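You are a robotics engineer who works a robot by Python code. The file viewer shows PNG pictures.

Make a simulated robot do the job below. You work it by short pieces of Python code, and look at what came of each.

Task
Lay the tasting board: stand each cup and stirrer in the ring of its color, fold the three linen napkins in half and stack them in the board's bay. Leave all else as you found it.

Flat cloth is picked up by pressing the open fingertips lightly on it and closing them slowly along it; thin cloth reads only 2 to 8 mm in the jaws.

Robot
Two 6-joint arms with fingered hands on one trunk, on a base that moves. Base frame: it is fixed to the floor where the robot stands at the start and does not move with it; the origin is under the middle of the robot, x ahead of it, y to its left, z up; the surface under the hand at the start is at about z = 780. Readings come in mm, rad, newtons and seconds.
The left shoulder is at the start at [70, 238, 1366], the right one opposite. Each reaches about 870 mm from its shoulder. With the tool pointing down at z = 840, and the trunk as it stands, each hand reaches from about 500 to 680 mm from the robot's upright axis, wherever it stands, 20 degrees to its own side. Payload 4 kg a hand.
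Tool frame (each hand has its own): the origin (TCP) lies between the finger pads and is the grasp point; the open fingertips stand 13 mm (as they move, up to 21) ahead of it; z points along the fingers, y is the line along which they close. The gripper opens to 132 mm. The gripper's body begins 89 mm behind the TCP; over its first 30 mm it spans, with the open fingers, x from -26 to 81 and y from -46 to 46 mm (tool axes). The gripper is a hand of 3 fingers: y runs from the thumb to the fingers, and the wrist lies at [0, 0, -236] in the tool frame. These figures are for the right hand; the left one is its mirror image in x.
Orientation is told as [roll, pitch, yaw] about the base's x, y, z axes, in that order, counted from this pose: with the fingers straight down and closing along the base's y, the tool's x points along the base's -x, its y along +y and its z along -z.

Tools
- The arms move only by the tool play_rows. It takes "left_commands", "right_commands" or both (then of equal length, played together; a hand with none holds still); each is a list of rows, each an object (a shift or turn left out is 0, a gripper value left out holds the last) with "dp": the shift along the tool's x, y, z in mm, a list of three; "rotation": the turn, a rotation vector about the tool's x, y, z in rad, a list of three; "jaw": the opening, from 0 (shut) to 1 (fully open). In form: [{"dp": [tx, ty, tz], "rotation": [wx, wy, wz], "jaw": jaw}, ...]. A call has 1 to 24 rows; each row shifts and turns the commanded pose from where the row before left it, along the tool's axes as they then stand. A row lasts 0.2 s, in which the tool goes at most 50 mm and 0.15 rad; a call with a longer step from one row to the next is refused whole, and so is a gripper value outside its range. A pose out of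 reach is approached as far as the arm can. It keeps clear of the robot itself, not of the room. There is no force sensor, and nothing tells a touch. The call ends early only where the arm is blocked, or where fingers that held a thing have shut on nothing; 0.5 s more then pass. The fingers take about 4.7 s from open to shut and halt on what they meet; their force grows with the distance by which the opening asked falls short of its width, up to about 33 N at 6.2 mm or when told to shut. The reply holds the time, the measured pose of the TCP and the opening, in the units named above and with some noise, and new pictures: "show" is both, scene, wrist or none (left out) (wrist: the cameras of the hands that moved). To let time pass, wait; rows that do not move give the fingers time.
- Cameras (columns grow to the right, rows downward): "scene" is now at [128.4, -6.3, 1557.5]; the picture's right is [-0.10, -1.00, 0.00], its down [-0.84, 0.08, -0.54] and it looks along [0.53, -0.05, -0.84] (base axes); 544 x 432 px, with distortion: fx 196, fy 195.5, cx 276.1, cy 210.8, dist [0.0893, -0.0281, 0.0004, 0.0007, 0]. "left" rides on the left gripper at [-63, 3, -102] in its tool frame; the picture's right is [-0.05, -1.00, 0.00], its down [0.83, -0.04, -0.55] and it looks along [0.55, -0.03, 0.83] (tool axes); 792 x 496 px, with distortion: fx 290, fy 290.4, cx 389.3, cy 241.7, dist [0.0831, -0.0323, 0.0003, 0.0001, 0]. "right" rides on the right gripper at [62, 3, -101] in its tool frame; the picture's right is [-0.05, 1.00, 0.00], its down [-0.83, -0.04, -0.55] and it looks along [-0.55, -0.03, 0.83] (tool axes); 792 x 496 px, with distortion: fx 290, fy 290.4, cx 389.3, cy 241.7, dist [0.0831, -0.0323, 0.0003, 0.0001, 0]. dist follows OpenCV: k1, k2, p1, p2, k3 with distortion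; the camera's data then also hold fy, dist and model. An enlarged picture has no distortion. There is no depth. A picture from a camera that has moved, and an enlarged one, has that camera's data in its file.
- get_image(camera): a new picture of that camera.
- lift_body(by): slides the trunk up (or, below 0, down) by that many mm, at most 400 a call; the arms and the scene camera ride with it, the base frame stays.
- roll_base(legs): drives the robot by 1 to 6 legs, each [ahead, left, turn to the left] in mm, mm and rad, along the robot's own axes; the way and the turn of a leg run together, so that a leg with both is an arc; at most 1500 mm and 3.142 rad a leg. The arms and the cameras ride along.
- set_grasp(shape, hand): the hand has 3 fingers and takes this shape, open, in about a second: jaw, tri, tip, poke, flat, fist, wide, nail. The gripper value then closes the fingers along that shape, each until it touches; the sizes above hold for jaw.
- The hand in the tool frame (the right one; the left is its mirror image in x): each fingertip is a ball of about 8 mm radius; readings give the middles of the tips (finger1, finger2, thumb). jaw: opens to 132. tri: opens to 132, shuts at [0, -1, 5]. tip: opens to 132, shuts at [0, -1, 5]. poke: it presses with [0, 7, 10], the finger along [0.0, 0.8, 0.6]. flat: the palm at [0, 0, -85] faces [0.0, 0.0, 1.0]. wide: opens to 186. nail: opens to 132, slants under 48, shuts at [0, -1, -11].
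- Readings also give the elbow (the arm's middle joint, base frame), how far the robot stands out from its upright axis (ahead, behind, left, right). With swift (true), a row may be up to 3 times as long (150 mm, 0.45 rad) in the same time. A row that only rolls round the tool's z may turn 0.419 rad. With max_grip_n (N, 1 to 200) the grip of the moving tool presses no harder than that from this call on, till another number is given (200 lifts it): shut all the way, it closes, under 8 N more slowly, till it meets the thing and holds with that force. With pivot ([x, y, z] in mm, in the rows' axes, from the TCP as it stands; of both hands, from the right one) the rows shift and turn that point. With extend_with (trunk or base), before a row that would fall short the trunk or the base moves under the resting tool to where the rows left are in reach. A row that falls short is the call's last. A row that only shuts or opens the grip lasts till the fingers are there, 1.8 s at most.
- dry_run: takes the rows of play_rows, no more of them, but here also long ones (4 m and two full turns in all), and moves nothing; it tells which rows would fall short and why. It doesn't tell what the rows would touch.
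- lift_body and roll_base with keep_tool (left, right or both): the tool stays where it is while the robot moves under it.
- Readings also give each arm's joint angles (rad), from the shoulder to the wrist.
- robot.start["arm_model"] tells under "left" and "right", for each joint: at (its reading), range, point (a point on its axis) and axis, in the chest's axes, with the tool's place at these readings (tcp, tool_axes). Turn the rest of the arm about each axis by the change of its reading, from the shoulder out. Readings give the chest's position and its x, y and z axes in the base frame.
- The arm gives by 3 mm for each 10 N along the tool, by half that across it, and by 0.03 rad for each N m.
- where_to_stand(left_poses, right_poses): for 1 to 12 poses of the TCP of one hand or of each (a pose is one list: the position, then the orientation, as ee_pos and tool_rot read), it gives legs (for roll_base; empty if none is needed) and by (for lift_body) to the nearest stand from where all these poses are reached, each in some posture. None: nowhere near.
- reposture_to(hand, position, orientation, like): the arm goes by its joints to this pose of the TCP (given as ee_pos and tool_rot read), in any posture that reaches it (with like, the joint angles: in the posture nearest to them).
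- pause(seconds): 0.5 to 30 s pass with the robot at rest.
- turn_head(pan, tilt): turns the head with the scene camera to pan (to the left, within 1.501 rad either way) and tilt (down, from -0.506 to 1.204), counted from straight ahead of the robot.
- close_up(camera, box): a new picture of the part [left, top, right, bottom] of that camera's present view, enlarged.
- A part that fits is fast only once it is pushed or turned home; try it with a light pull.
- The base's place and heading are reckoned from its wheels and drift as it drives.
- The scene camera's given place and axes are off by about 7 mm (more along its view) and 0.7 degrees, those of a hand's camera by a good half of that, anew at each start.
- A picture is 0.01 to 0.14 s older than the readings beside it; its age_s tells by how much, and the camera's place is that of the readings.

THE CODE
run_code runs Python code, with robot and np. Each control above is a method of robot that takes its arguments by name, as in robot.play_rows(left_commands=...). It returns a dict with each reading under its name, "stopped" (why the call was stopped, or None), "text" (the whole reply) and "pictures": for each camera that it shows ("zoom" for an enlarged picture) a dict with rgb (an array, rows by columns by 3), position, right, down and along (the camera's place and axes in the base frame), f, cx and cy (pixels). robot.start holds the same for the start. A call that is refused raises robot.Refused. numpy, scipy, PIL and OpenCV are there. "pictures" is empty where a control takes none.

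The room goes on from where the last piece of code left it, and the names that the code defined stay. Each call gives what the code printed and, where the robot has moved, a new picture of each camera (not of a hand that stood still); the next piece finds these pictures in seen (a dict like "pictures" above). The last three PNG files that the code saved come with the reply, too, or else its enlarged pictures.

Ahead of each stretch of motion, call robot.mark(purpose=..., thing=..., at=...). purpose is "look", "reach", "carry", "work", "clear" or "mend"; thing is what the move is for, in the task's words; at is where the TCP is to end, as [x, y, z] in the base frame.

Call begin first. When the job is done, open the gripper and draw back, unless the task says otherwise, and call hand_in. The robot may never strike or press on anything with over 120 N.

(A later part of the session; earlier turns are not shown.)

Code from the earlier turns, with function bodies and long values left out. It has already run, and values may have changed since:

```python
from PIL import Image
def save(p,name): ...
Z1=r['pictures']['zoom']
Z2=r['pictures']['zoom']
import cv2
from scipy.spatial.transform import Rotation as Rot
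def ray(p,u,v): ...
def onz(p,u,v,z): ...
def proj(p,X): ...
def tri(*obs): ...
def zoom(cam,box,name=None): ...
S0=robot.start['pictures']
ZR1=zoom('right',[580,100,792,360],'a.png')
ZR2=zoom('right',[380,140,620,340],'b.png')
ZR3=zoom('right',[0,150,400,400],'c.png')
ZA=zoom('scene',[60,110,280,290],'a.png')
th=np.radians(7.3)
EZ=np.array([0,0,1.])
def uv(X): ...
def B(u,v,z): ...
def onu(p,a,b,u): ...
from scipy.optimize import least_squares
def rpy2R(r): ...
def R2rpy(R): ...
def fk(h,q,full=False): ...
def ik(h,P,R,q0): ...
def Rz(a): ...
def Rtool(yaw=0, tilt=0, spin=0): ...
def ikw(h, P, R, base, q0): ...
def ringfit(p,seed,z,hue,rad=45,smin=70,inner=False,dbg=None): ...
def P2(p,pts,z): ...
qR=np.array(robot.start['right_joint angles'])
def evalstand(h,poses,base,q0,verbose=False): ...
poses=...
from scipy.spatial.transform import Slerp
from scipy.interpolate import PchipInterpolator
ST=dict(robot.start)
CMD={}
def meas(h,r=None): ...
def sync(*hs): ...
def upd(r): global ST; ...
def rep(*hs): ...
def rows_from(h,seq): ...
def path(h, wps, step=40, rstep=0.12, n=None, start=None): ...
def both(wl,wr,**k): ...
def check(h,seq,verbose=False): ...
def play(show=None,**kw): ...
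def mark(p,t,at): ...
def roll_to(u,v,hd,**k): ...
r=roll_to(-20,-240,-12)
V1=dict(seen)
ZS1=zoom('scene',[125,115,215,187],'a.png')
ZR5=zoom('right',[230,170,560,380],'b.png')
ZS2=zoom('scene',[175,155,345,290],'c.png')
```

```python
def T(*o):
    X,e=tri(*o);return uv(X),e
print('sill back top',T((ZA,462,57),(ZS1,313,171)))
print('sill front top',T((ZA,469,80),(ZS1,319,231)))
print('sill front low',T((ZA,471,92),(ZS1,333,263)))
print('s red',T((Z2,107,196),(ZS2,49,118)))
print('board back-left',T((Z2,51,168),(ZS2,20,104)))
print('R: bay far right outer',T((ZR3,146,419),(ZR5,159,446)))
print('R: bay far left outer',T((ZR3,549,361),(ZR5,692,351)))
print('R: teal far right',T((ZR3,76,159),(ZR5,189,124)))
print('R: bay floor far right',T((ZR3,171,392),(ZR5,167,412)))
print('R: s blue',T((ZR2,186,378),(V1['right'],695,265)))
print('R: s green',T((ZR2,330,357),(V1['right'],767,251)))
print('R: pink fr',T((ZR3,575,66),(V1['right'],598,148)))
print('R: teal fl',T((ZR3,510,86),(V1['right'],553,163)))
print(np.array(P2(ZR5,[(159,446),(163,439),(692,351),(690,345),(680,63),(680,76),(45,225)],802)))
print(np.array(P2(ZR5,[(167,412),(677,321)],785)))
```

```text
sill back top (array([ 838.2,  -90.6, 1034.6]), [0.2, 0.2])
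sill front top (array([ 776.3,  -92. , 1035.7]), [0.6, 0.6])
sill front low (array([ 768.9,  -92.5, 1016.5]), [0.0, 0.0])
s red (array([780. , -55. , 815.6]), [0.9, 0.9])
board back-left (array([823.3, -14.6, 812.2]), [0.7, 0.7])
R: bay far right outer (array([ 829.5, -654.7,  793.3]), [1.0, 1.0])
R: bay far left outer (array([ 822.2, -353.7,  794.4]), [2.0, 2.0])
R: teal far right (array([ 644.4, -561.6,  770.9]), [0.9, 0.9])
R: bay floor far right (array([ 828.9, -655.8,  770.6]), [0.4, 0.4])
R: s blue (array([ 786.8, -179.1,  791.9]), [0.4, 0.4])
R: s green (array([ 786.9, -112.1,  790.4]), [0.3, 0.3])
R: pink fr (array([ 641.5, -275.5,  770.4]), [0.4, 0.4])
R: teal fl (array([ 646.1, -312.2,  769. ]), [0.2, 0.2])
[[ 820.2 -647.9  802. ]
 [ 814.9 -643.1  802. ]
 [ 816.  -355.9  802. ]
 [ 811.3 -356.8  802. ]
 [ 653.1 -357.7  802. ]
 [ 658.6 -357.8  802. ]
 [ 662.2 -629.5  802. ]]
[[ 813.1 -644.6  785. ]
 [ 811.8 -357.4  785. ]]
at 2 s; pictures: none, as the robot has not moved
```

```python
sq=both([(B(585,110,930),Rtool(0,40),0.5)],[(B(595,-500,960),Rtool(55,30),None)])
check('left',sq['left']);check('right',sq['right'])
print(evalstand('left',[('h',B(585,110,930),Rtool(0,40))],(-20,-236,-11.3,1186),[0.5,0.1,0,1.3,0.1,-1.0,1.58],True))
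print(evalstand('right',[('h',B(595,-500,960),Rtool(55,30))],(-20,-236,-11.3,1186),qR,True))
```

```text
left n 12 err 0.0 margin 0.06 maxdq 0.12 elbow z 1078 q [-0.18, 0.77, 0.0, 1.82, 0.45, -0.92, 2.05]
right n 12 err 0.0 margin 0.15 maxdq 0.12 elbow z 1128 q [0.66, 0.02, 0.0, 1.1, 0.49, -1.55, -2.7]
h [-0.24, 1.57, 0.0, 2.09, 0.87, -0.9, 2.56] err 2.2
(np.float64(2.214069751437692), np.float64(0.4212158398852264), np.float64(0.9017264272611426), np.float64(1179.8885568202181))
h [0.87, 0.02, 0.0, 1.33, 0.53, -1.93, -2.49] err 0.0
(np.float64(3.193994920902708e-13), np.float64(0.07987169512264125), np.float64(1.9272583048773588), np.float64(1003.373806890686))
at 2 s; pictures: none, as the robot has not moved
```

```python
pz=[('hov',B(610,110,920),Rtool(0,40)),('cPup',B(669,133,895),Rtool(0,40))]+poses
for cz in (1266,1226):
    print(cz);print(evalstand('left',pz,(-20,-236,-11.3,cz),[0.5,0.1,0,1.3,0.1,-1.0,1.58],True))
```

```text
1266
hov [-0.05, 0.91, 0.0, 1.9, 0.61, -1.1, 2.08] err 0.0
cPup [0.17, 0.74, 0.0, 1.59, 0.58, -1.08, 1.81] err 0.0
cB [0.2, 0.34, 0.0, 1.55, 0.2, -1.07, 1.78] err 0.0
cR [0.38, 0.44, 0.0, 1.24, 0.36, -0.95, 1.64] err 0.0
cG [0.1, 0.81, 0.0, 1.31, 0.65, -0.81, 1.82] err 0.0
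cGup [0.07, 0.97, 0.0, 1.49, 0.73, -0.94, 1.95] err 0.0
rR [0.35, 0.33, 0.0, 1.35, 0.59, -1.08, 1.12] err 0.0
rP [0.56, -0.21, 0.0, 1.07, 0.06, -0.98, 1.19] err 0.0
rPup [0.58, -0.23, 0.0, 1.23, 0.03, -1.16, 1.22] err 0.0
sY [0.55, 0.52, 0.0, 0.64, 1.46, -0.06, 0.56] err 0.0
sG [0.43, 0.31, 0.0, 0.98, 0.17, -0.18, 1.7] err 0.0
hR [0.37, 0.24, 0.0, 1.1, 0.84, -0.29, 0.92] err 0.0
hP [0.65, -0.13, 0.0, 0.7, 1.03, -0.23, 0.38] err 0.0
(np.float64(4.967796616252761e-13), np.float64(0.16723900526293403), np.float64(0.06463548910571679), np.float64(976.6149657106037))
1226
hov [-0.02, 1.02, 0.0, 1.96, 0.69, -1.15, 2.15] err 0.0
cPup [0.2, 0.8, 0.0, 1.66, 0.63, -1.16, 1.85] err 0.0
cB [0.22, 0.37, 0.0, 1.64, 0.22, -1.18, 1.8] err 0.0
cR [0.39, 0.47, 0.0, 1.34, 0.37, -1.06, 1.68] err 0.0
cG [0.08, 0.9, 0.0, 1.41, 0.69, -0.88, 1.9] err 0.0
cGup [-0.85, 2.07, 0.0, 1.55, 0.79, -0.23, 3.14] err 0.0
rR [0.37, 0.35, 0.0, 1.45, 0.59, -1.18, 1.18] err 0.0
rP [0.57, -0.23, 0.0, 1.18, 0.04, -1.1, 1.21] err 0.0
rPup [0.61, -0.25, 0.0, 1.31, 0.02, -1.27, 1.23] err 0.0
sY [0.47, 0.57, 0.0, 0.87, 0.44, -0.18, 1.64] err 0.0
sG [0.41, 0.34, 0.0, 1.14, 0.14, -0.32, 1.75] err 0.0
hR [0.35, 0.26, 0.0, 1.25, 0.62, -0.39, 1.18] err 0.0
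hP [0.59, -0.15, 0.0, 0.91, 0.6, -0.35, 0.8] err 0.0
(np.float64(5.399298372751066e-13), np.float64(-0.13741922336578716), np.float64(0.18265604375615196), np.float64(941.9929697746942))
at 2 s; pictures: none, as the robot has not moved
```

```python
sq=both([(B(610,110,925),Rtool(0,40),0.5)],[(B(595,-500,960),Rtool(55,30),None)])
assert check('left',sq['left']) and check('right',sq['right'])
mark('reach','purple cup',B(669,133,825))
play(**sq);rep()
r=upd(robot.lift_body(by=-100,keep_tool='both'));rep()
r=upd(robot.turn_head(pan=0.3,tilt=0.8))
print(r['text'][-200:])
```

```text
left n 12 err 0.0 margin 0.06 maxdq 0.11 elbow z 1079 q [-0.08, 0.7, 0.0, 1.72, 0.46, -0.94, 1.94]
right n 12 err 0.0 margin 0.15 maxdq 0.12 elbow z 1128 q [0.66, 0.02, 0.0, 1.1, 0.49, -1.55, -2.7]
left uvz [608.8 109.8 925.5] cmd-meas [ 1.2  0.2 -0.5] rot err 0.004 gap 65.3 q [-0.096, 0.709, 0.0, 1.74, 0.461, -0.944, 1.958] tips [[-12.5, 41.2, 5.3], [11.8, 40.4, 4.9], [0.2, -41.6, 3.9]]
right uvz [ 593.3 -500.6  961.4] cmd-meas [ 1.7  0.6 -1.4] rot err 0.005 gap 131.8 q [0.648, 0.021, 0.0, 1.143, 0.49, -1.566, -2.688] tips [[12.1, 74.1, 4.4], [-11.8, 74.6, 3.9], [-0.1, -74.9, 4.3]]
t 5.9 chest [16.1, -232.3, 1365.9] base [10.5, -236.3, -0.07]
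left uvz [609.1 109.8 926.9] cmd-meas [ 0.9  0.2 -1.9] rot err 0.004 gap 65.3 q [-0.08, 0.976, 0.0, 1.944, 0.621, -1.096, 2.149] tips [[-12.5, 41.2, 5.3], [11.8, 40.4, 4.9], [0.2, -41.6, 3.9]]
right uvz [ 593.9 -500.1  961.7] cmd-meas [ 1.1  0.1 -1.7] rot err 0.007 gap 131.8 q [0.738, 0.021, 0.0, 1.309, 0.504, -1.792, -2.566] tips [[12.1, 74.1, 4.4], [-11.8, 74.6, 3.9], [-0.1, -74.9, 4.3]]
t 8.0 chest [16.0, -232.3, 1267.2] base [10.5, -236.3, -0.07]
tands out: [740.0, 240.0, 580.0, 300.0]
chest position: [16.0, -232.3, 1267.2]
chest axes: [[0.9971, -0.0755, -0.0026], [0.0755, 0.9971, -0.0009], [0.0027, 0.0007, 1.0]]
head pan, tilt: [0.302, 0.799]
at 9 s; pictures: scene, right, left
```

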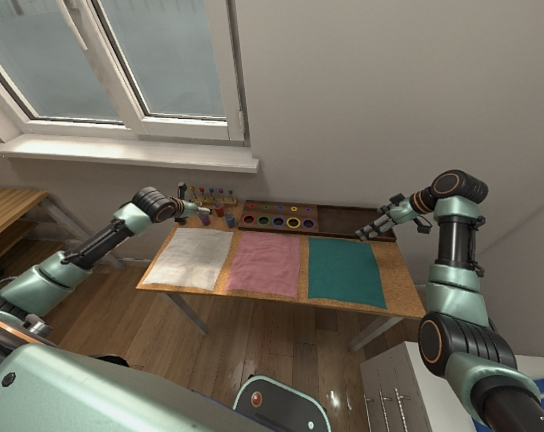

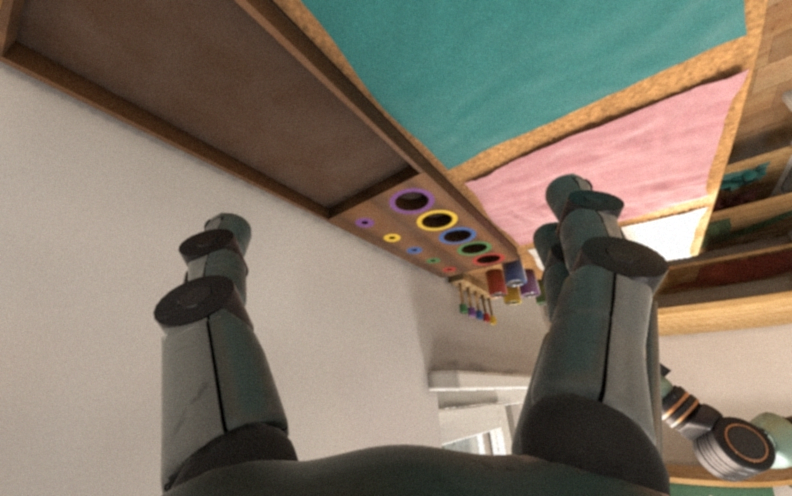

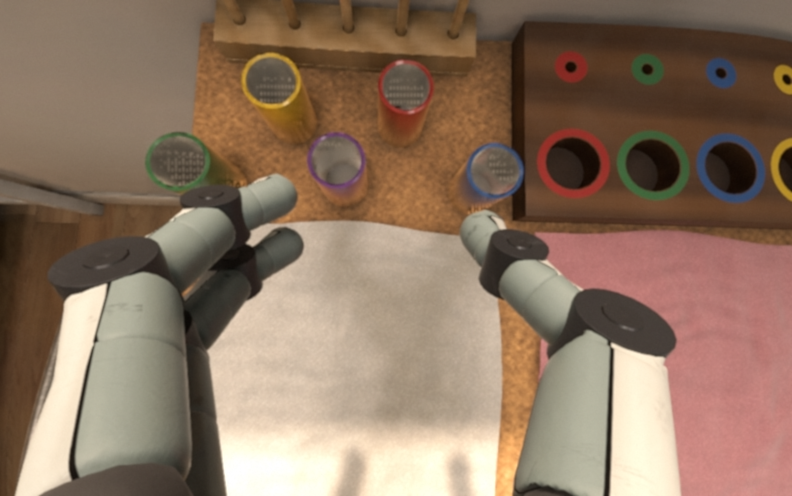

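```python
V2=dict(seen)
ZL1=zoom('left',[130,0,540,257],'a.png')
ZL2=zoom('left',[500,10,792,215],'b.png')
ZR7=zoom('right',[425,245,560,330],'c.png')
```

```text
at 9 s; pictures: a.png, b.png, c.png
```

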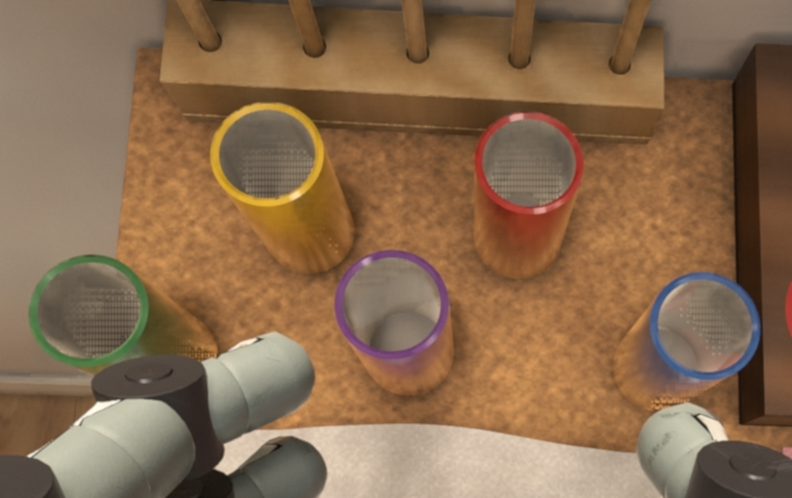

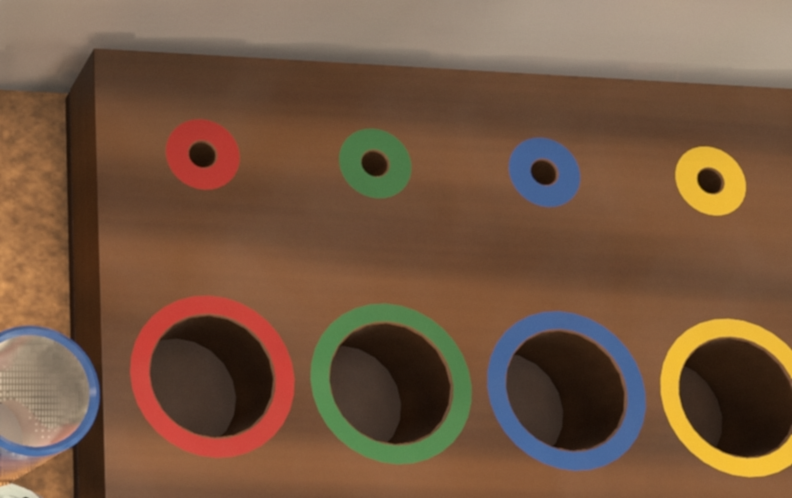

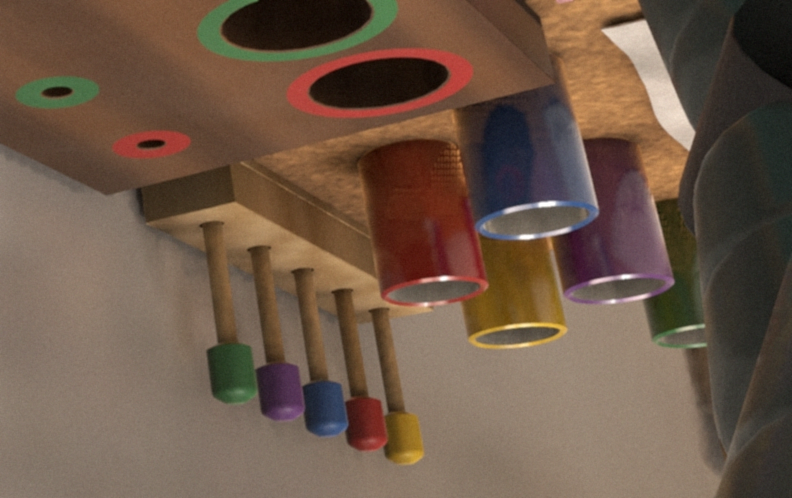

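```python
for n,a,b in [('blue',(705,325),(537,220)),('red',(529,163),(434,291)),('purple',(392,304),(619,288)),('yellow',(268,153),(518,335)),('green',(89,311),(694,336)),
  ('hG',(620,66),(212,224)),('hP',(520,61),(259,248)),('hB',(416,55),(302,270)),('hR',(314,49),(342,291)),('hY',(209,43),(379,310)),('rack top fr',(664,107),(240,204)),('rack bottom fr',(649,141),(236,166))]:
    print(n,T((ZL1,*a),(ZR7,*b)))
for n,a,b in [('sred',(202,154),(151,144)),('sgreen',(374,163),(57,92)),('Rred',(212,376),(379,83)),('corner',(96,49),(107,194))]:
    print(n,T((ZL2,*a),(ZR7,*b)))
print('white fr',T((V2['left'],499,235),(ZR7,603,29)))
def wid(p,a,b,z): return np.linalg.norm(onz(p,*a,z)-onz(p,*b,z))
print('cup dia',wid(ZL1,(335,304),(450,304),843),wid(ZL1,(474,163),(585,163),843),'hole',wid(ZL2,(150,376),(274,376),803),'small',wid(ZL2,(188,154),(216,154),803),'stick',wid(ZL1,(406,50),(427,50),803),'rackhole',wid(ZL1,(404,55),(429,55),803))
```

```text
blue (array([673.2,  27.9, 830.5]), [1.7, 1.7])
red (array([735. ,  98.1, 829. ]), [0.5, 0.5])
purple (array([676.5, 148.7, 827.8]), [1.9, 1.9])
yellow (array([733.7, 200.8, 827.1]), [0.2, 0.2])
green (array([671.3, 263.9, 824.9]), [4.3, 4.3])
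hG (array([806.2,  55.2, 796.7]), [0.5, 0.5])
hP (array([806.4, 101.8, 795.7]), [0.4, 0.4])
hB (array([807.3, 150.1, 794.3]), [0.4, 0.4])
hR (array([807.5, 197.3, 793.7]), [0.4, 0.4])
hY (array([807.9, 245.7, 792.7]), [0.4, 0.4])
rack top fr (array([785.1,  35. , 798.5]), [0.9, 0.9])
rack bottom fr (array([783.2,  36.1, 781.1]), [1.3, 1.3])
sred (array([779.7, -49.7, 798.8]), [0.2, 0.2])
sgreen (array([ 779.6, -116.4,  799.9]), [0.2, 0.2])
Rred (array([693.7, -51.9, 798.8]), [1.5, 1.5])
corner (array([820.2,  -8.9, 798. ]), [1.1, 1.1])
white fr (array([632.1,   3.2, 778.5]), [2.3, 2.3])
cup dia 40.72634150078637 41.10650781850275 hole 46.081731502899736 small 10.784331366317165 stick 9.395213205288613 rackhole 11.173749493647447
at 9 s; pictures: none, as the robot has not moved
```

```python
P,R=meas('left')
def intool(p,a,b,x,P,R):
    o,d=ray(p,a,b);o=R.T@(o-P);d=R.T@d;return o+d*(x-o[0])/d[0]
for n,a,b,x in [('f dist',209,197,-22),('f dist edge',180,200,-22),('f prox',105,258,-23),('f prox edge',52,270,-23),('t dist',517,241,-9.5),('t dist edge',548,250,-9.5),('t prox',623,315,-11),('t prox edge',675,342,-11),('tip f',272,199,-12.5),('tip t',485,235,0)]:
    print(n,intool(V2['left'],a,b,x,P,R))
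P0,Rr0=meas('left',robot.start)
for n,a,b,x in [('f dist',145,196,-22),('f prox',88,263,-23),('t dist',594,247,-9.5),('t prox',620,318,-11)]:
    print('open',n,intool(S0['left'],a,b,x,P0,Rr0))
ZT=zoom('left',[200,150,560,300],'a.png')
im=np.asarray(ZT['rgb']).astype('uint8').copy()
for t in ST['left_fingertips']:
    X=P+R@np.array(t);c=proj(ZT,X);d=(X-ZT['position'])@ZT['along']
    cv2.circle(im,(int(c[0]),int(c[1])),int(8*ZT['f']/d),(255,0,0),1)
Image.fromarray(im).save('a.png')
```

```text
f dist [-22.   52.4 -24.2]
f dist edge [-22.   58.6 -26.9]
f prox [-23.   56.3 -54.5]
f prox edge [-23.   62.4 -58.6]
t dist [ -9.5 -42.  -20.7]
t dist edge [ -9.5 -50.1 -25.2]
t prox [-11.  -53.9 -53. ]
t prox edge [-11.  -60.1 -60. ]
tip f [-12.5  43.2  -4.2]
tip t [  0.  -38.8  -2.3]
open f dist [-22.   69.4 -23.3]
open f prox [-23.   58.8 -54.4]
open t dist [ -9.5 -66.9 -20.3]
open t prox [-11.  -53.4 -52.4]
at 9 s; pictures: a.png
```

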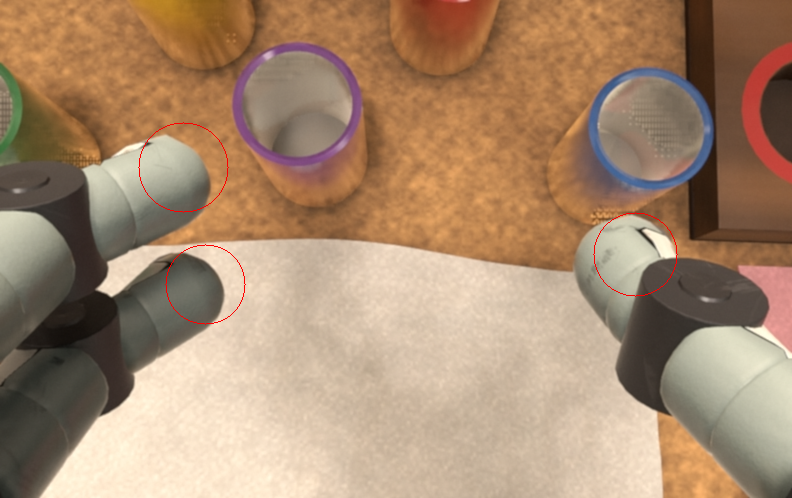

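```python
OBS=[]   # (feature, cam, stand, picture(no rgb), px, py, sigma_rad)
FIX=[]   # (X known in told frame, cam, picture, px,py)
def strip(p): return {k:v for k,v in p.items() if k!='rgb'}
def ob(n,cam,st,p,a,b,s=1.5): OBS.append((n,cam,st,strip(p),a,b,max(s/p['f'],0.0012)))
for n,a,b in [('cB',(705,325),(537,220)),('cR',(529,163),(434,291)),('cP',(392,304),(619,288)),('cY',(268,153),(518,335)),
  ('kG',(620,66),(212,224)),('kP',(520,61),(259,248)),('kB',(416,55),(302,270)),('kR',(314,49),(342,291)),('kY',(209,43),(379,310))]:
    ob(n,'left',1,ZL1,*a);ob(n,'right',1,ZR7,*b,2.5)
ob('cG','left',1,ZL1,89,311)
for n,a,b in [('hR',(202,154),(151,144)),('hG',(374,163),(57,92)),('rR',(212,376),(379,83)),('bFL',(96,49),(107,194))]:
    ob(n,'left',1,ZL2,*a);ob(n,'right',1,ZR7,*b,2)
for n,a in [('hB',(543,172)),('hY',(710,180)),('rG',(391,384)),('rB',(566,390))]: ob(n,'left',1,ZL2,*a)
for n,a in [('rG',(322,193)),('rB',(155,221)),('hR',(479,336)),('hG',(330,357)),('hB',(186,378)),('hY',(48,397))]: ob(n,'right',0,ZR2,*a)
for n,a in [('rY',(658,180)),('rP',(538,200)),('hY',(701,300)),('hP',(594,315)),('bayFL',(549,361)),('bayFR',(146,419))]: ob(n,'right',0,ZR3,*a)
for n,a in [('cB',(488,161)),('cR',(606,259)),('kP',(501,335)),('kB',(589,323)),('kR',(680,311))]: ob(n,'right',0,ZR1,*a,2)
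for n,a in [('bayFR',(159,446)),('bayFL',(692,351))]: ob(n,'right',1,ZR5,*a)
for n,a in [('hB',(695,265)),('hG',(767,251))]: ob(n,'right',1,V1['right'],*a,1)
for n,a in [('cB',(380,263)),('cR',(282,217)),('cP',(220,289)),('cY',(149,243)),('kG',(335,163)),('kP',(278,173)),('kB',(221,184)),('kR',(163,194)),('kY',(104,204)),('hR',(468,165)),('rR',(486,248))]: ob(n,'scene',0,Z1,*a,2)
for n,a in [('rR',(125,279)),('rG',(209,263)),('rB',(290,247)),('hR',(107,196)),('hG',(186,182)),('bFL',(51,168))]: ob(n,'scene',0,Z2,*a,2)
for n,a in [('hR',(49,118)),('hG',(94,107)),('hB',(139,97)),('hY',(182,86)),('hP',(225,76)),('rG',(101,152)),('rB',(148,141)),('rY',(194,129)),('rP',(239,118)),('bFL',(20,104))]: ob(n,'scene',1,ZS2,*a,1.2)
for t,a in zip(ST['left_fingertips'],[(166,177),(184,293),(617,257)]): FIX.append((P+R@np.array(t),'left',strip(ZT),*a))
ZR8=zoom('right',[315,160,525,295],'a.png')
ZS3=zoom('scene',[225,185,335,245],'b.png')
ZTR=zoom('right',[170,160,630,290])
Pr,Rr=meas('right')
im=np.asarray(ZTR['rgb']).astype('uint8').copy()
for t in ST['right_fingertips']:
    X=Pr+Rr@np.array(t);c=proj(ZTR,X);d=(X-ZTR['position'])@ZTR['along'];print(c,8*ZTR['f']/d)
    cv2.circle(im,(int(c[0]),int(c[1])),int(8*ZTR['f']/d),(255,0,0),1)
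Image.fromarray(im).save('c.png')
```

```text
[719.6 188.8] 36.55169855519703
[692.1 280.5] 32.84542065719383
[ 72.2 266.1] 33.333603218862805
at 9 s; pictures: a.png, b.png, c.png
```

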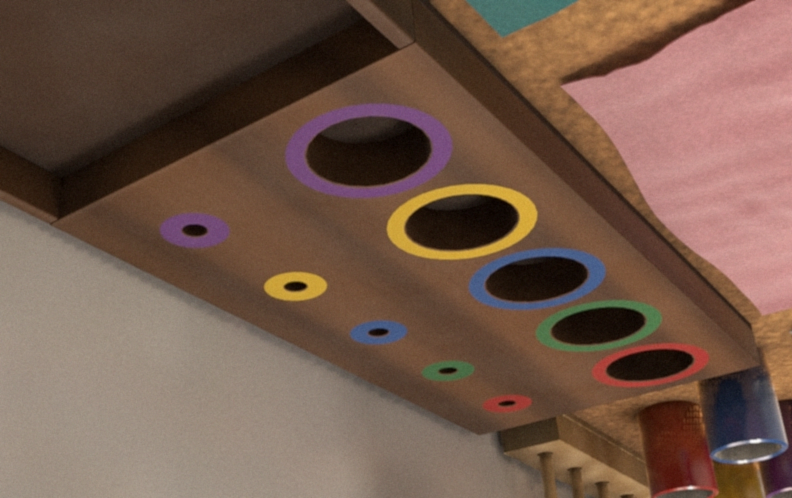

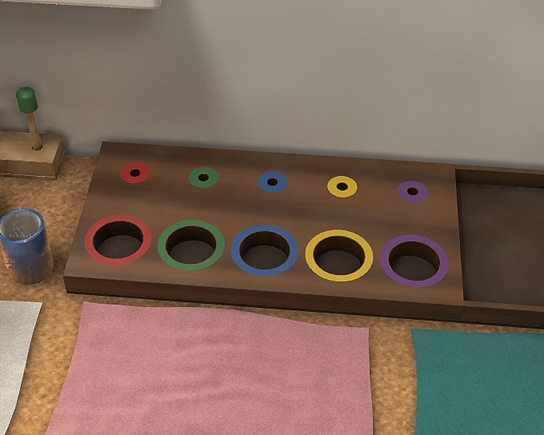

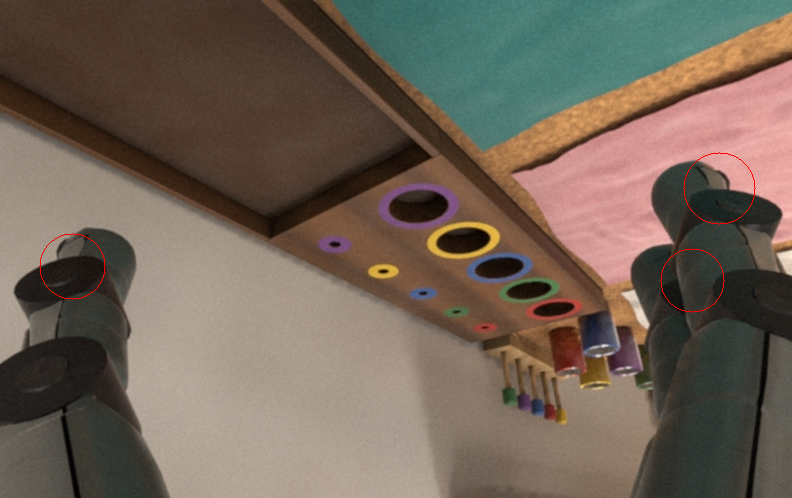

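```python
def tipzoom(h):
    P,R=meas(h);full=robot.get_image(camera=h)['pictures'][h];out=[]
    for t in ST[h+'_fingertips']:
        c=proj(full,P+R@np.array(t));out.append(zoom(h,[c[0]-66,c[1]-42,c[0]+66,c[1]+42]))
    return out
TZ={h:tipzoom(h) for h in ('left','right')}
for h,nm in (('left','a.png'),('right','b.png')):
    ims=[np.asarray(z['rgb']).astype('uint8')[50:450,150:650] for z in TZ[h]]
    im=np.hstack(ims).astype(float);im=(255*(im/255)**0.7).astype('uint8')
    Image.fromarray(im).save(nm);print([z['rgb'].shape for z in TZ[h]])
```

```text
[(498, 792, 3), (498, 792, 3), (498, 792, 3)]
[(498, 792, 3), (498, 792, 3), (498, 792, 3)]
at 9 s; pictures: a.png, b.png
```

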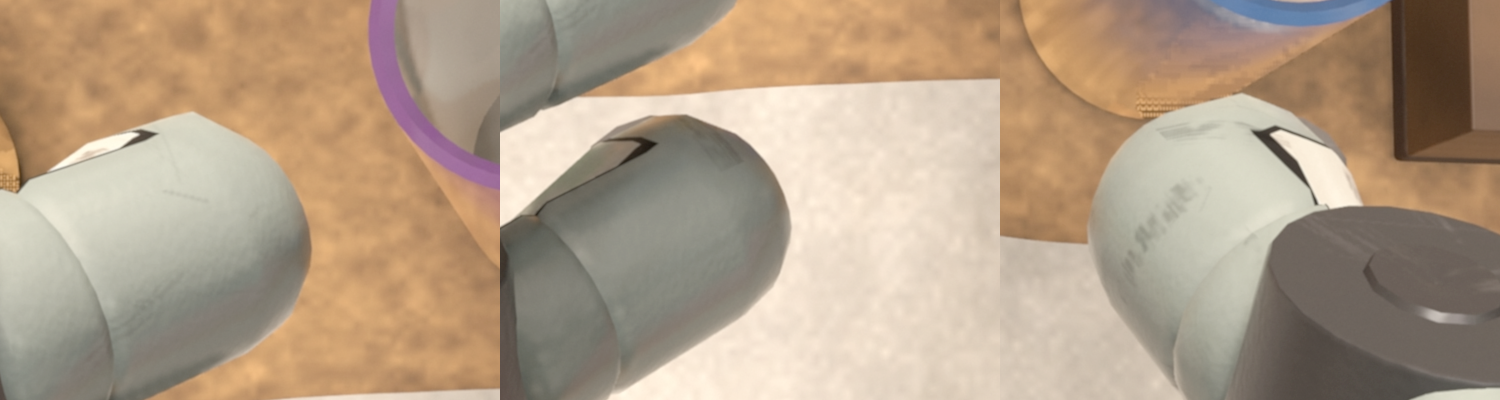

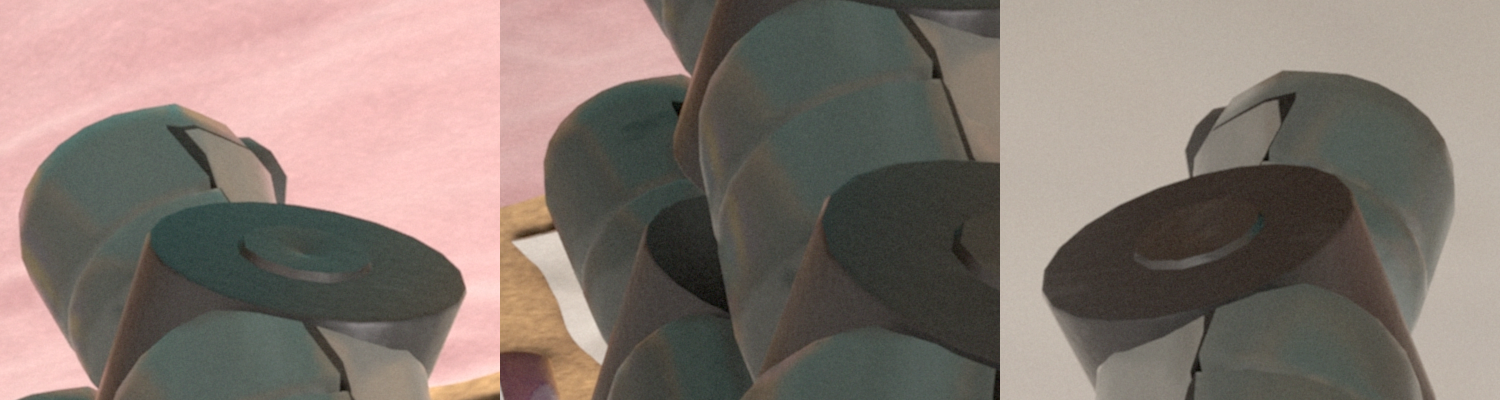

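```python
EDGE=[]
E={'left':[[(311,250),(297,193),(262,150),(296,300),(260,338)],[(790,228),(775,168),(735,130),(778,270)],[(1089,230),(1105,168),(1150,122),(1098,275)]],
'right':[[(20,222),(35,175),(75,135),(120,114),(25,262)],[(545,165),(560,122),(605,88),(548,205)],[(1454,195),(1440,138),(1400,97),(1345,75),(1448,235)]]}
for h in E:
    P,R=meas(h)
    for i,pts in enumerate(E[h]):
        for a,b in pts: EDGE.append((P+R@np.array(ST[h+'_fingertips'][i]),h,strip(TZ[h][i]),a-500*i+150,b+50))
for n,a in [('rP',(368,150)),('rY',(462,221)),('rB',(537,278)),('rG',(598,325)),('rR',(650,365)),('hP',(195,230)),('hY',(295,286)),('hB',(378,332)),('hG',(448,370)),('hR',(507,403)),('bayFL',(54,224))]: ob(n,'right',1,ZR8,*a,2.5 if n[0]=='r' else 1.5)
for n,a in [('rR',(118,239)),('rG',(190,244)),('rB',(264,250)),('rY',(338,255)),('rP',(414,261)),('hR',(134,173)),('hG',(203,177)),('hB',(272,182)),('hY',(342,186)),('hP',(412,191)),('bFL',(103,142)),('bayFL',(455,165)),('cB',(20,225))]: ob(n,'scene',1,ZS3,*a,1.2)
CAMS=['left','right','scene'];DEL={c:np.zeros(6) for c in CAMS};FEAT={};DRIFT={}
def camA(p): return np.array([p['right'],p['down'],p['along']]).T
def corr(p,cam,d=None):
    d=DEL[cam] if d is None else d;A=camA(p);A2=A@Rot.from_rotvec(d[3:]).as_matrix();q=dict(p)
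    q['position']=p['position']+A@d[:3];q['right'],q['down'],q['along']=A2.T;return q
def plane_of(n):
    if n[0] in 'hr' and len(n)==2 or n in('bFL','bayFL','bayFR'): return 'board'
    if n[0]=='k' and len(n)==2: return 'rack'
    if n[0]=='c' and len(n)==2: return 'cup'
    if n.startswith('t_'): return 'table'
def bundle(ref=1,verbose=True):
    global FEAT,DRIFT,ZP
    names=sorted({o[0] for o in OBS});stands=sorted({o[2] for o in OBS}-{ref});pl=sorted({plane_of(n) for n in names}-{None})
    pre=[]
    for n,c,s,p,a,b,sg in OBS:
        o,d=ray(p,a,b);A=camA(p);pre.append((names.index(n),CAMS.index(c),s,o,A,A.T@d,sg))
    pe=[]
    for X,c,p,a,b in EDGE:
        o,d=ray(p,a,b);A=camA(p);pe.append((CAMS.index(c),A.T@(X-o),A.T@d))
    X0=[]
    for n in names:
        if n in FEAT: X0.append(FEAT[n])
        else:
            o=[o for o in OBS if o[0]==n][0];X0.append(onz(o[3],o[4],o[5],{'cup':835,'table':780}.get(plane_of(n),800)))
    x0=np.r_[np.concatenate([DEL[c] for c in CAMS]),8.,np.zeros(3*len(stands)),[800.]*len(pl),np.ravel(X0)]
    i1=19+3*len(stands);i2=i1+len(pl)
    def f(x,det=False):
        D=x[:18].reshape(3,6);RD=Rot.from_rotvec(D[:,3:]).as_matrix();dr={s:x[19+3*i:22+3*i] for i,s in enumerate(stands)};X=x[i2:].reshape(-1,3);res=[]
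        RS={s:Rz(d[2]) for s,d in dr.items()}
        for k,c,s,o,A,d,sg in pre:
            Y=X[k]
            if s!=ref: Y=RS[s]@Y+np.r_[dr[s][:2],0]
            y=RD[c].T@(A.T@(Y-o)-D[c,:3]);dist=np.linalg.norm(y)
            res.append((y/dist-d)*dist/np.hypot(sg*dist,0.5))
        if det: return res
        res=list(np.ravel(res))
        for c,y,d in pe:
            y=RD[c].T@(y-D[c,:3]);res.append((np.linalg.norm(np.cross(y,d))-x[18])/1.0)
        res.append((x[18]-8)/0.4)
        for c,k in zip(range(3),(1,1,1.75)): res+=list(D[c]/np.array([3,3,6,.006,.006,.006])/k)
        for s in stands: res+=list(dr[s]/np.array([6,6,.01]))
        for k,n in enumerate(names):
            if plane_of(n): res.append((X[k,2]-x[i1+pl.index(plane_of(n))])/0.2)
        return np.array(res)
    s=least_squares(f,x0,x_scale='jac',loss='soft_l1',f_scale=2)
    x=s.x
    for i,c in enumerate(CAMS): DEL[c]=x[6*i:6*i+6]
    FEAT={n:x[i2+3*k:i2+3*k+3] for k,n in enumerate(names)};ZP=dict(zip(pl,x[i1:i2]));DRIFT={s_:x[19+3*i:22+3*i] for i,s_ in enumerate(stands)}
    if verbose:
        for c in CAMS: print(c,DEL[c][:3],np.round(np.degrees(DEL[c][3:]),2).tolist())
        print('r %.2f'%x[18],{k:round(v,1) for k,v in ZP.items()},{k:np.round(v,4).tolist() for k,v in DRIFT.items()},'rms %.2f'%np.sqrt(np.mean(s.fun**2)))
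        print('bad',[(o[0],o[1],o[2],round(float(np.linalg.norm(r)),1)) for o,r in zip(OBS,f(x,True)) if np.linalg.norm(r)>2.5])
        print({n:np.round(uv(X),1).tolist() for n,X in FEAT.items()})
bundle()
```

```text
left [ 3.6 -1.9  3.8] [0.35, 0.05, -0.16]
right [ -0.7   0.3 -10.8] [-0.41, 0.06, -0.16]
scene [-0.7  1.1 14.3] [-0.32, -0.39, -0.42]
r 8.60 {'board': np.float64(804.1), 'cup': np.float64(837.4), 'rack': np.float64(803.9)} {0: [-0.8042, 2.3274, -0.0012]} rms 0.35
bad []
{'bFL': [817.9, -8.5, 804.1], 'bayFL': [820.8, -352.9, 804.2], 'bayFR': [828.5, -655.4, 804.1], 'cB': [671.4, 28.7, 837.4], 'cG': [664.6, 249.1, 837.4], 'cP': [673.2, 142.9, 837.4], 'cR': [730.6, 95.4, 837.4], 'cY': [727.9, 191.8, 837.4], 'hB': [780.7, -179.9, 804.1], 'hG': [779.6, -113.9, 804.1], 'hP': [782.8, -311.9, 804.1], 'hR': [778.5, -48.1, 804.1], 'hY': [782.1, -245.9, 804.1], 'kB': [801.8, 145.0, 803.8], 'kG': [803.0, 54.2, 803.9], 'kP': [802.4, 99.3, 803.9], 'kR': [801.2, 189.9, 803.8], 'kY': [800.5, 235.3, 803.8], 'rB': [695.0, -181.0, 804.1], 'rG': [693.8, -115.0, 804.1], 'rP': [697.2, -313.4, 804.1], 'rR': [693.2, -49.4, 804.1], 'rY': [696.1, -247.3, 804.1]}
at 9 s; pictures: none, as the robot has not moved
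```

```python
def C(p,cam): return corr(p,cam)
cL1,cL2,cR7,cR8=C(ZL1,'left'),C(ZL2,'left'),C(ZR7,'right'),C(ZR8,'right')
def onvert(p,a,b,X):
    o,d=ray(p,a,b);t=((X-o)[:2]@d[:2])/(d[:2]@d[:2]);return o+d*t
print('rack top fr',T((cL1,664,107),(cR7,240,204)),'bottom',T((cL1,649,141),(cR7,236,166)))
print('white fr',T((C(V2['left'],'left'),499,235),(cR7,603,29)))
print('pink fr',T((C(ZS3,'scene'),370,328),(cR8,562,85)),'teal fl',T((C(ZS3,'scene'),411,328),(cR8,502,36)))
X=onz(cR8,415,42,804.1);print('board foot',uv(X),uv(onvert(cR8,413,0,X)))
X=onz(cL2,96,49,804.1);print('board foot fl',uv(X),uv(onvert(cL2,67,97,X)))
X=onz(cR8,64,209,804.1);print('bay floor',uv(X),uv(onvert(cR8,60,178,X)))
print('cup dia',wid(cL1,(335,304),(450,304),837.4),wid(cL1,(474,163),(585,163),837.4),'hole',wid(cL2,(150,376),(274,376),804),'small',wid(cL2,(188,154),(216,154),804),'stick',wid(cL1,(406,50),(427,50),804),'rackhole',wid(cL1,(404,55),(429,55),804))
for z in (782,786,790): print('hole floor right edge',z,uv(onz(cL2,235,395,z))[1]-uv(FEAT['rR'])[1])
for n,top,bot,l,r_ in [('kG',(234,400),(230,345),(208,372),(256,372)),('kP',(282,417),(278,364),(257,390),(303,390)),('kY',(405,462),(402,413),(385,437),(422,437))]:
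    X=FEAT[n];print(n,uv(onvert(cR7,*top,X)),uv(onvert(cR7,*bot,X)),np.linalg.norm(onvert(cR7,*l,X)-onvert(cR7,*r_,X)))
ZR9=zoom('right',[410,355,542,438],'a.png')
```

```text
rack top fr (array([782.2,  34.5, 805.5]), [0.5, 0.5]) bottom (array([780.6,  35.5, 788.3]), [1.3, 1.3])
white fr (array([631.8,   3.7, 784.4]), [1.0, 1.0])
pink fr (array([ 635.3, -278.3,  783.1]), [0.1, 0.1]) teal fl (array([ 640.8, -313.4,  780.6]), [0.0, 0.0])
board foot [ 652.1 -355.1  804.1] [ 651.5 -354.8  787.4]
board foot fl [818.3  -8.6 804.1] [818.5  -8.2 780.3]
bay floor [ 810.4 -356.8  804.1] [ 811.9 -358.7  790.2]
cup dia 41.250694528624024 41.73059408886546 hole 45.41807407485524 small 10.652997960373222 stick 9.269263635329585 rackhole 11.023279768897828
hole floor right edge 782 -23.986777703642325
hole floor right edge 786 -21.152123546543358
hole floor right edge 790 -18.317469389444348
kG [803.6  53.9 876.4] [802.5  54.4 854.6] 18.52259733461871
kP [803.1  99.  876.2] [801.7  99.5 854.4] 18.464309752141247
kY [801.  235.1 876.6] [798.7 235.9 854. ] 16.536320342110113
at 9 s; pictures: a.png
```

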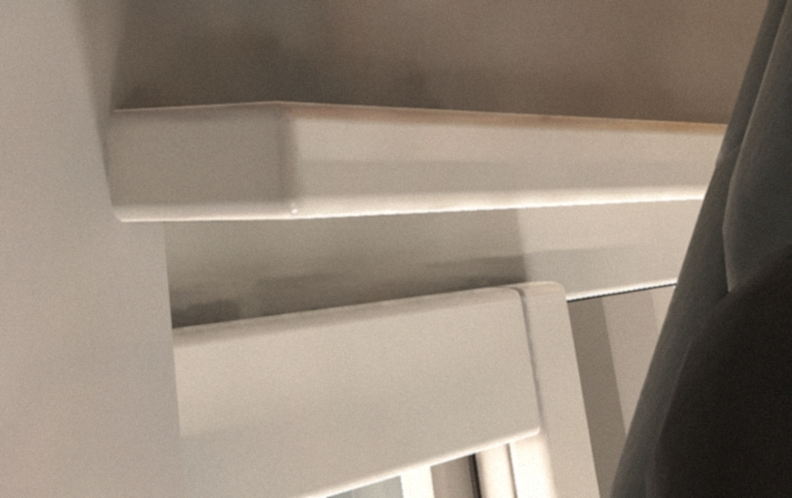

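```python
cS1,cR9=C(ZS1,'scene'),C(ZR9,'right')
print('sill front low',T((cS1,333,263),(cR9,286,102)),'back top',T((cS1,313,171),(cR9,115,220)),'front top',T((cS1,319,231),(cR9,295,214)))
def tcp_for(X,R,off=(0,0,4.7)): return np.array(X,float)-R@np.array(off)
CUPZ=824.
def at(n,z): X=FEAT[n].copy();X[2]=z;return X
Rg=Rtool(0,40);G=tcp_for(at('cP',CUPZ),Rg)
sq=path('left',[(G+B(-18,0,42),Rg,None)])
assert check('left',sq)
mark('reach','purple cup',G)
play(left=sq);rep('left')
```

```text
sill front low (array([ 771.2,  -85.1, 1000.4]), [0.6, 0.6]) back top (array([ 828.2,  -86.3, 1028.7]), [0.5, 0.5]) front top (array([ 770.4,  -87.4, 1028. ]), [0.3, 0.3])
left n 3 err 0.0 margin 0.67 maxdq 0.14 elbow z 1041 q [0.07, 0.77, 0.0, 1.62, 0.6, -0.99, 1.85]
left uvz [651.2 143.1 870.2] cmd-meas [ 1.  -0.2 -0.6] rot err 0.005 gap 65.3 q [0.049, 0.794, 0.0, 1.639, 0.609, -0.991, 1.869] tips [[-12.5, 41.2, 5.3], [11.8, 40.4, 4.9], [0.2, -41.6, 3.9]]
t 10.3 chest [16.2, -232.2, 1267.2] base [10.5, -236.3, -0.07]
at 10 s; pictures: scene, left
```

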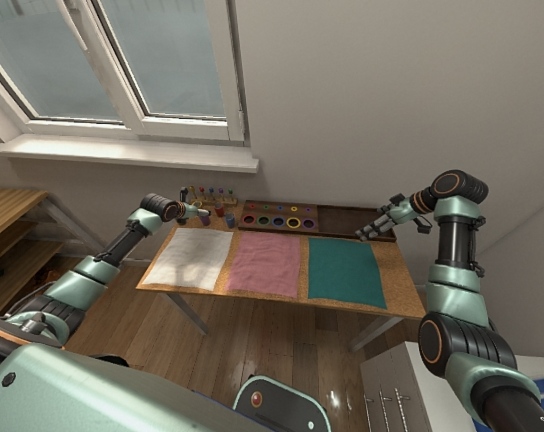

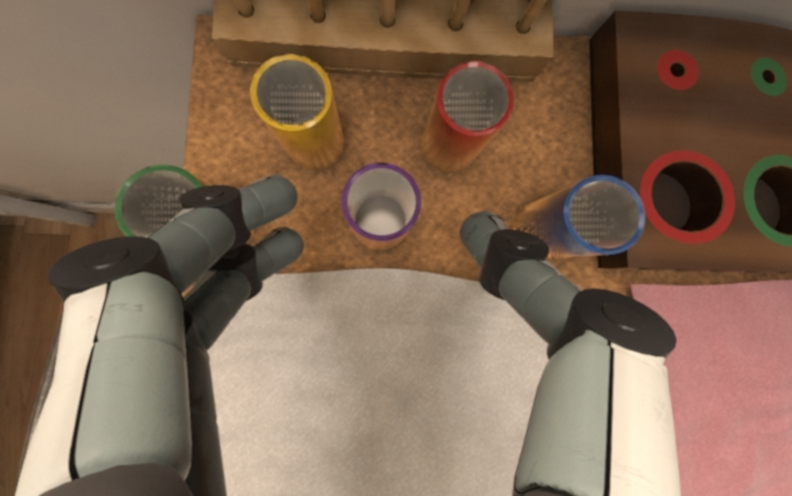

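```python
from scipy.ndimage import map_coordinates, gaussian_filter1d
HUE=dict(R=(.85,.5),G=(-.8,.6),B=(.15,-1),Y=(.05,1),P=(.75,-.65))
DBG=[]
def projN(p,X):
    X=np.asarray(X,float)-p['position'];c=X@camA(p)
    return np.stack([p['cx']+p['f']*c[...,0]/c[...,2],p['cy']+p['f']*c[...,1]/c[...,2]],-1)
def zoomat(cam,X,rad):
    full=robot.get_image(camera=cam)['pictures'][cam];cf=C(full,cam);c=proj(cf,X);d=(X-cf['position'])@cf['along']
    H,W=full['rgb'].shape[:2];hh=max(rad*full['f']/d,H/12);hw=hh*W/H
    box=[max(c[0]-hw,0),max(c[1]-hh,0),min(c[0]+hw,W),min(c[1]+hh,H)]
    return zoom(cam,[float(b) for b in box])
def circ(cam,X,r,col,sign=1,win=4,z=None):
    z=z or zoomat(cam,X,r+14);p=C(z,cam);rgb=np.asarray(z['rgb']).astype('uint8')
    lab=cv2.cvtColor(cv2.GaussianBlur(rgb,(0,0),1),cv2.COLOR_RGB2LAB).astype(float)
    S=(lab[...,1]-128)*HUE[col][0]+(lab[...,2]-128)*HUE[col][1]
    c=np.array(X,float);an=np.linspace(0,2*np.pi,90,endpoint=False);D=np.c_[np.cos(an),np.sin(an),0*an];rng=np.random.default_rng(0)
    for w in (win,1.5):
        rr=np.arange(max(r-w,1),r+w,0.1);px=projN(p,c+D[:,None]*rr[None,:,None])
        prof=map_coordinates(S,[px[...,1],px[...,0]],order=1,cval=np.nan)
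        g=np.nan_to_num(sign*gaussian_filter1d(prof,3,axis=1,order=1));k=g.argmax(1);gm=g.max(1)
        ok=(gm>0.35*np.percentile(gm,80))&(k>0)&(k<len(rr)-1);pts=(c+D*rr[k][:,None])[ok,:2]
        def fit(q):
            s=np.linalg.lstsq(np.c_[2*q,np.ones(len(q))],(q**2).sum(1),rcond=None)[0];return s[:2],np.sqrt(s[2]+s[:2]@s[:2])
        best=None
        for _ in range(300):
            cc,r2=fit(pts[rng.choice(len(pts),3,replace=False)])
            if abs(r2-r)>1.5: continue
            inl=np.abs(np.linalg.norm(pts-cc,axis=1)-r2)<0.3
            if best is None or inl.sum()>best.sum(): best=inl
        cc,r=fit(pts[best]);c[:2]=cc
    im=rgb.copy()
    for q in projN(p,np.c_[pts[best],np.full(best.sum(),c[2])]): cv2.circle(im,(int(q[0]),int(q[1])),3,(255,255,255),-1)
    DBG.append(cv2.resize(im,(396,249)))
    return c,r,int(best.sum()),z,projN(p,c)
def showdbg(name='a.png'):
    global DBG
    while len(DBG)%3: DBG.append(np.zeros((249,396,3),'uint8'))
    Image.fromarray(np.vstack([np.hstack(DBG[i:i+3]) for i in range(0,len(DBG),3)])).save(name);DBG=[]
STAND=1
def see(n,cam='left',add=True):
    r,sg={'c':(18,1),'r':(31,-1),'h':(14,-1)}[n[0]]
    try: c,r,k,z,px=circ(cam,FEAT[n],r,n[1],sg)
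    except Exception as e: print(n,'failed',e);return
    print(n,cam,uv(c),'d',uv(c-FEAT[n])[:2],'r %.2f'%r,k)
    if add and k>30: ob(n,cam,STAND,z,*px,1.0)
    return c
for n in ['cP','cY','cR','cB','cG','rR','hR','hG']: see(n)
showdbg()
```

```text
cP left [672.9 142.9 837.4] d [-0.3  0. ] r 17.54 90
cY left [727.9 192.1 837.4] d [-0.   0.3] r 17.52 90
cR left [730.9  95.3 837.4] d [ 0.3 -0.1] r 17.50 89
cB left [671.2  28.6 837.4] d [-0.2 -0.1] r 17.43 89
cG left [664.7 249.2 837.4] d [0.1 0. ] r 17.58 51
rR left [693.1 -49.8 804.1] d [-0.1 -0.4] r 29.93 87
hR left [778.3 -48.7 804.1] d [-0.2 -0.6] r 13.99 90
hG left [ 779.2 -114.5  804.1] d [-0.4 -0.6] r 13.95 90
at 10 s; pictures: a.png
```

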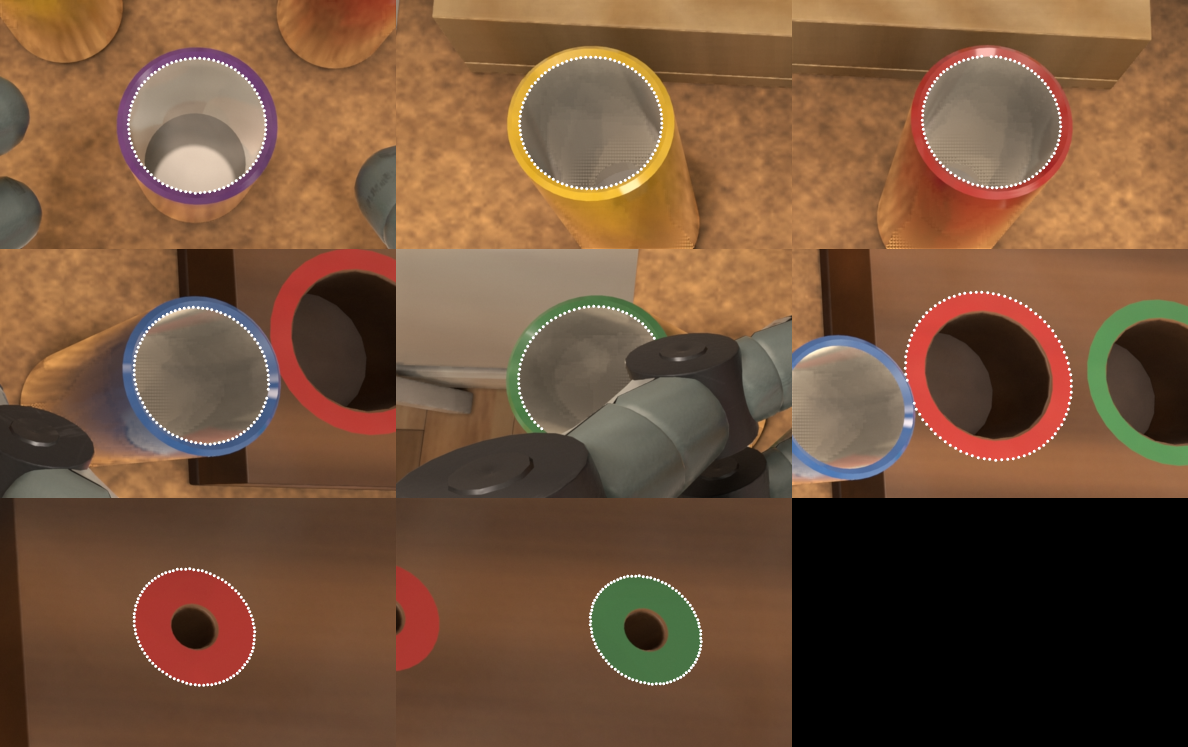

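```python
def hold(h,jaw,n=1): return [(CMD[h][0],CMD[h][1],jaw)]*n
G=tcp_for(at('cP',CUPZ),Rg)
sq=path('left',[(G,Rg,56/132)],step=20)
play(left=sq+[(G,Rg,0.0)],max_grip_n=10);rep('left')
def heldcup(col,zrim):
    P,R=meas('left');X=P+R@np.array([0,0,4.7]);X[2]=zrim
    c,r,k,z,px=circ('left',X,17.5,col,1);print('held',uv(c),'r %.2f'%r,k,'in tool',R.T@(c-P));return c,r
c,r_=heldcup('P',837.4);showdbg()
```

```text
left uvz [669.  142.8 828.2] cmd-meas [ 1.2  0.1 -0.6] rot err 0.004 gap 34.6 q [0.124, 0.67, 0.0, 1.468, 0.555, -0.922, 1.744] tips [[-12.1, 26.1, 4.7], [11.8, 25.6, 5.3], [-0.1, -26.1, 3.5]]
t 12.9 chest [16.2, -232.4, 1267.2] base [10.5, -236.3, -0.07]
held [672.7 143.6 837.4] r 17.62 90 in tool [-8.7  0.8 -4.7]
at 13 s; pictures: scene, left, a.png
```

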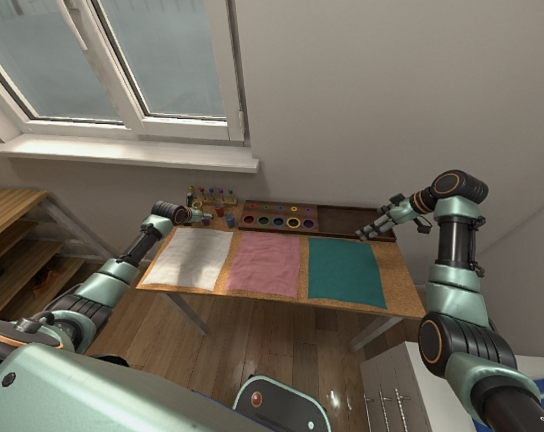

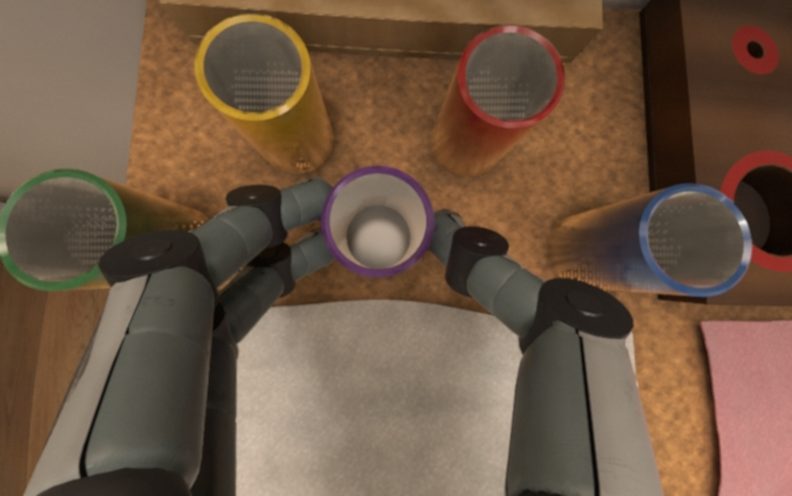

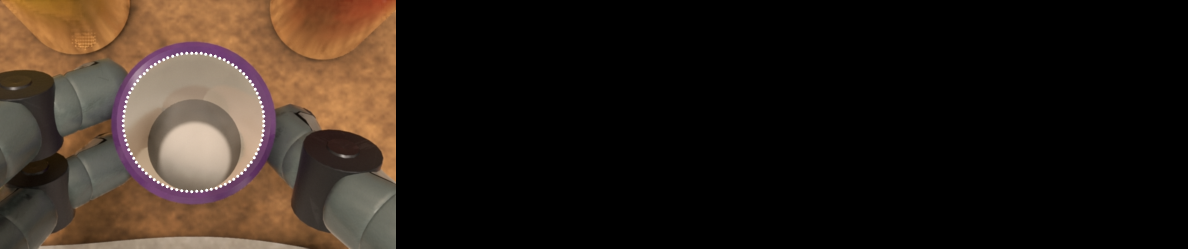

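```python
P,R=meas('left');OFF=R.T@(c-P);CH=837.4-782   # rim centre in tool, cup height
Rp=Rtool(-35,40)
H=tcp_for(at('rP',804.1+CH+10),Rp,OFF);G=CMD['left'][0]
sq=path('left',[(G+B(0,0,35),Rg,None,22),(G+B(0,-25,74),Rg,None,30),(B(672,-40,900),Rtool(-14,40),None),(H+B(-2,35,18),Rtool(-33,40),None),(H,Rp,None,20)],step=45)
assert check('left',sq)
mark('carry','purple cup',H-EZ*30)
play(left=sq);rep('left')
P,R=meas('left');c,r_=heldcup('P',(P+R@OFF)[2])
for n in ['rP','rY','rB','hP','hY','hB']: see(n)
showdbg('a.png')
zr=zoomat('right',at('rP',830),50);save(zr,'b.png')
```

```text
left n 16 err 0.0 margin 0.16 maxdq 0.13 elbow z 978 q [0.55, -0.24, 0.0, 1.17, 0.02, -1.07, 1.22]
left uvz [ 691.9 -300.1  868.9] cmd-meas [  1.9 -11.8  -8.6] rot err 0.017 gap 34.2 q [0.522, -0.234, 0.0, 1.262, 0.017, -1.127, 1.223] tips [[-11.3, 25.7, 4.9], [11.8, 25.6, 5.3], [-0.1, -26.1, 3.5]]
t 17.1 chest [16.8, -233.9, 1267.2] base [10.5, -236.3, -0.07]
held [ 695.  -302.4  878.1] r 17.61 90 in tool [-8.9 -0.1 -4.6]
rP left [ 697.1 -314.1  804.1] d [-0.1 -0.7] r 30.03 22
rY left [ 696.  -248.1  804.1] d [-0.1 -0.8] r 30.04 46
rB left [ 694.9 -181.7  804.1] d [-0.1 -0.7] r 30.22 24
hP left [ 782.1 -312.7  804.1] d [-0.7 -0.8] r 14.00 90
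hY left [ 781.1 -246.6  804.1] d [-1.  -0.7] r 14.04 80
hB left [ 780.1 -180.4  804.1] d [-0.6 -0.5] r 14.03 66
at 17 s; pictures: scene, left, a.png, b.png
```

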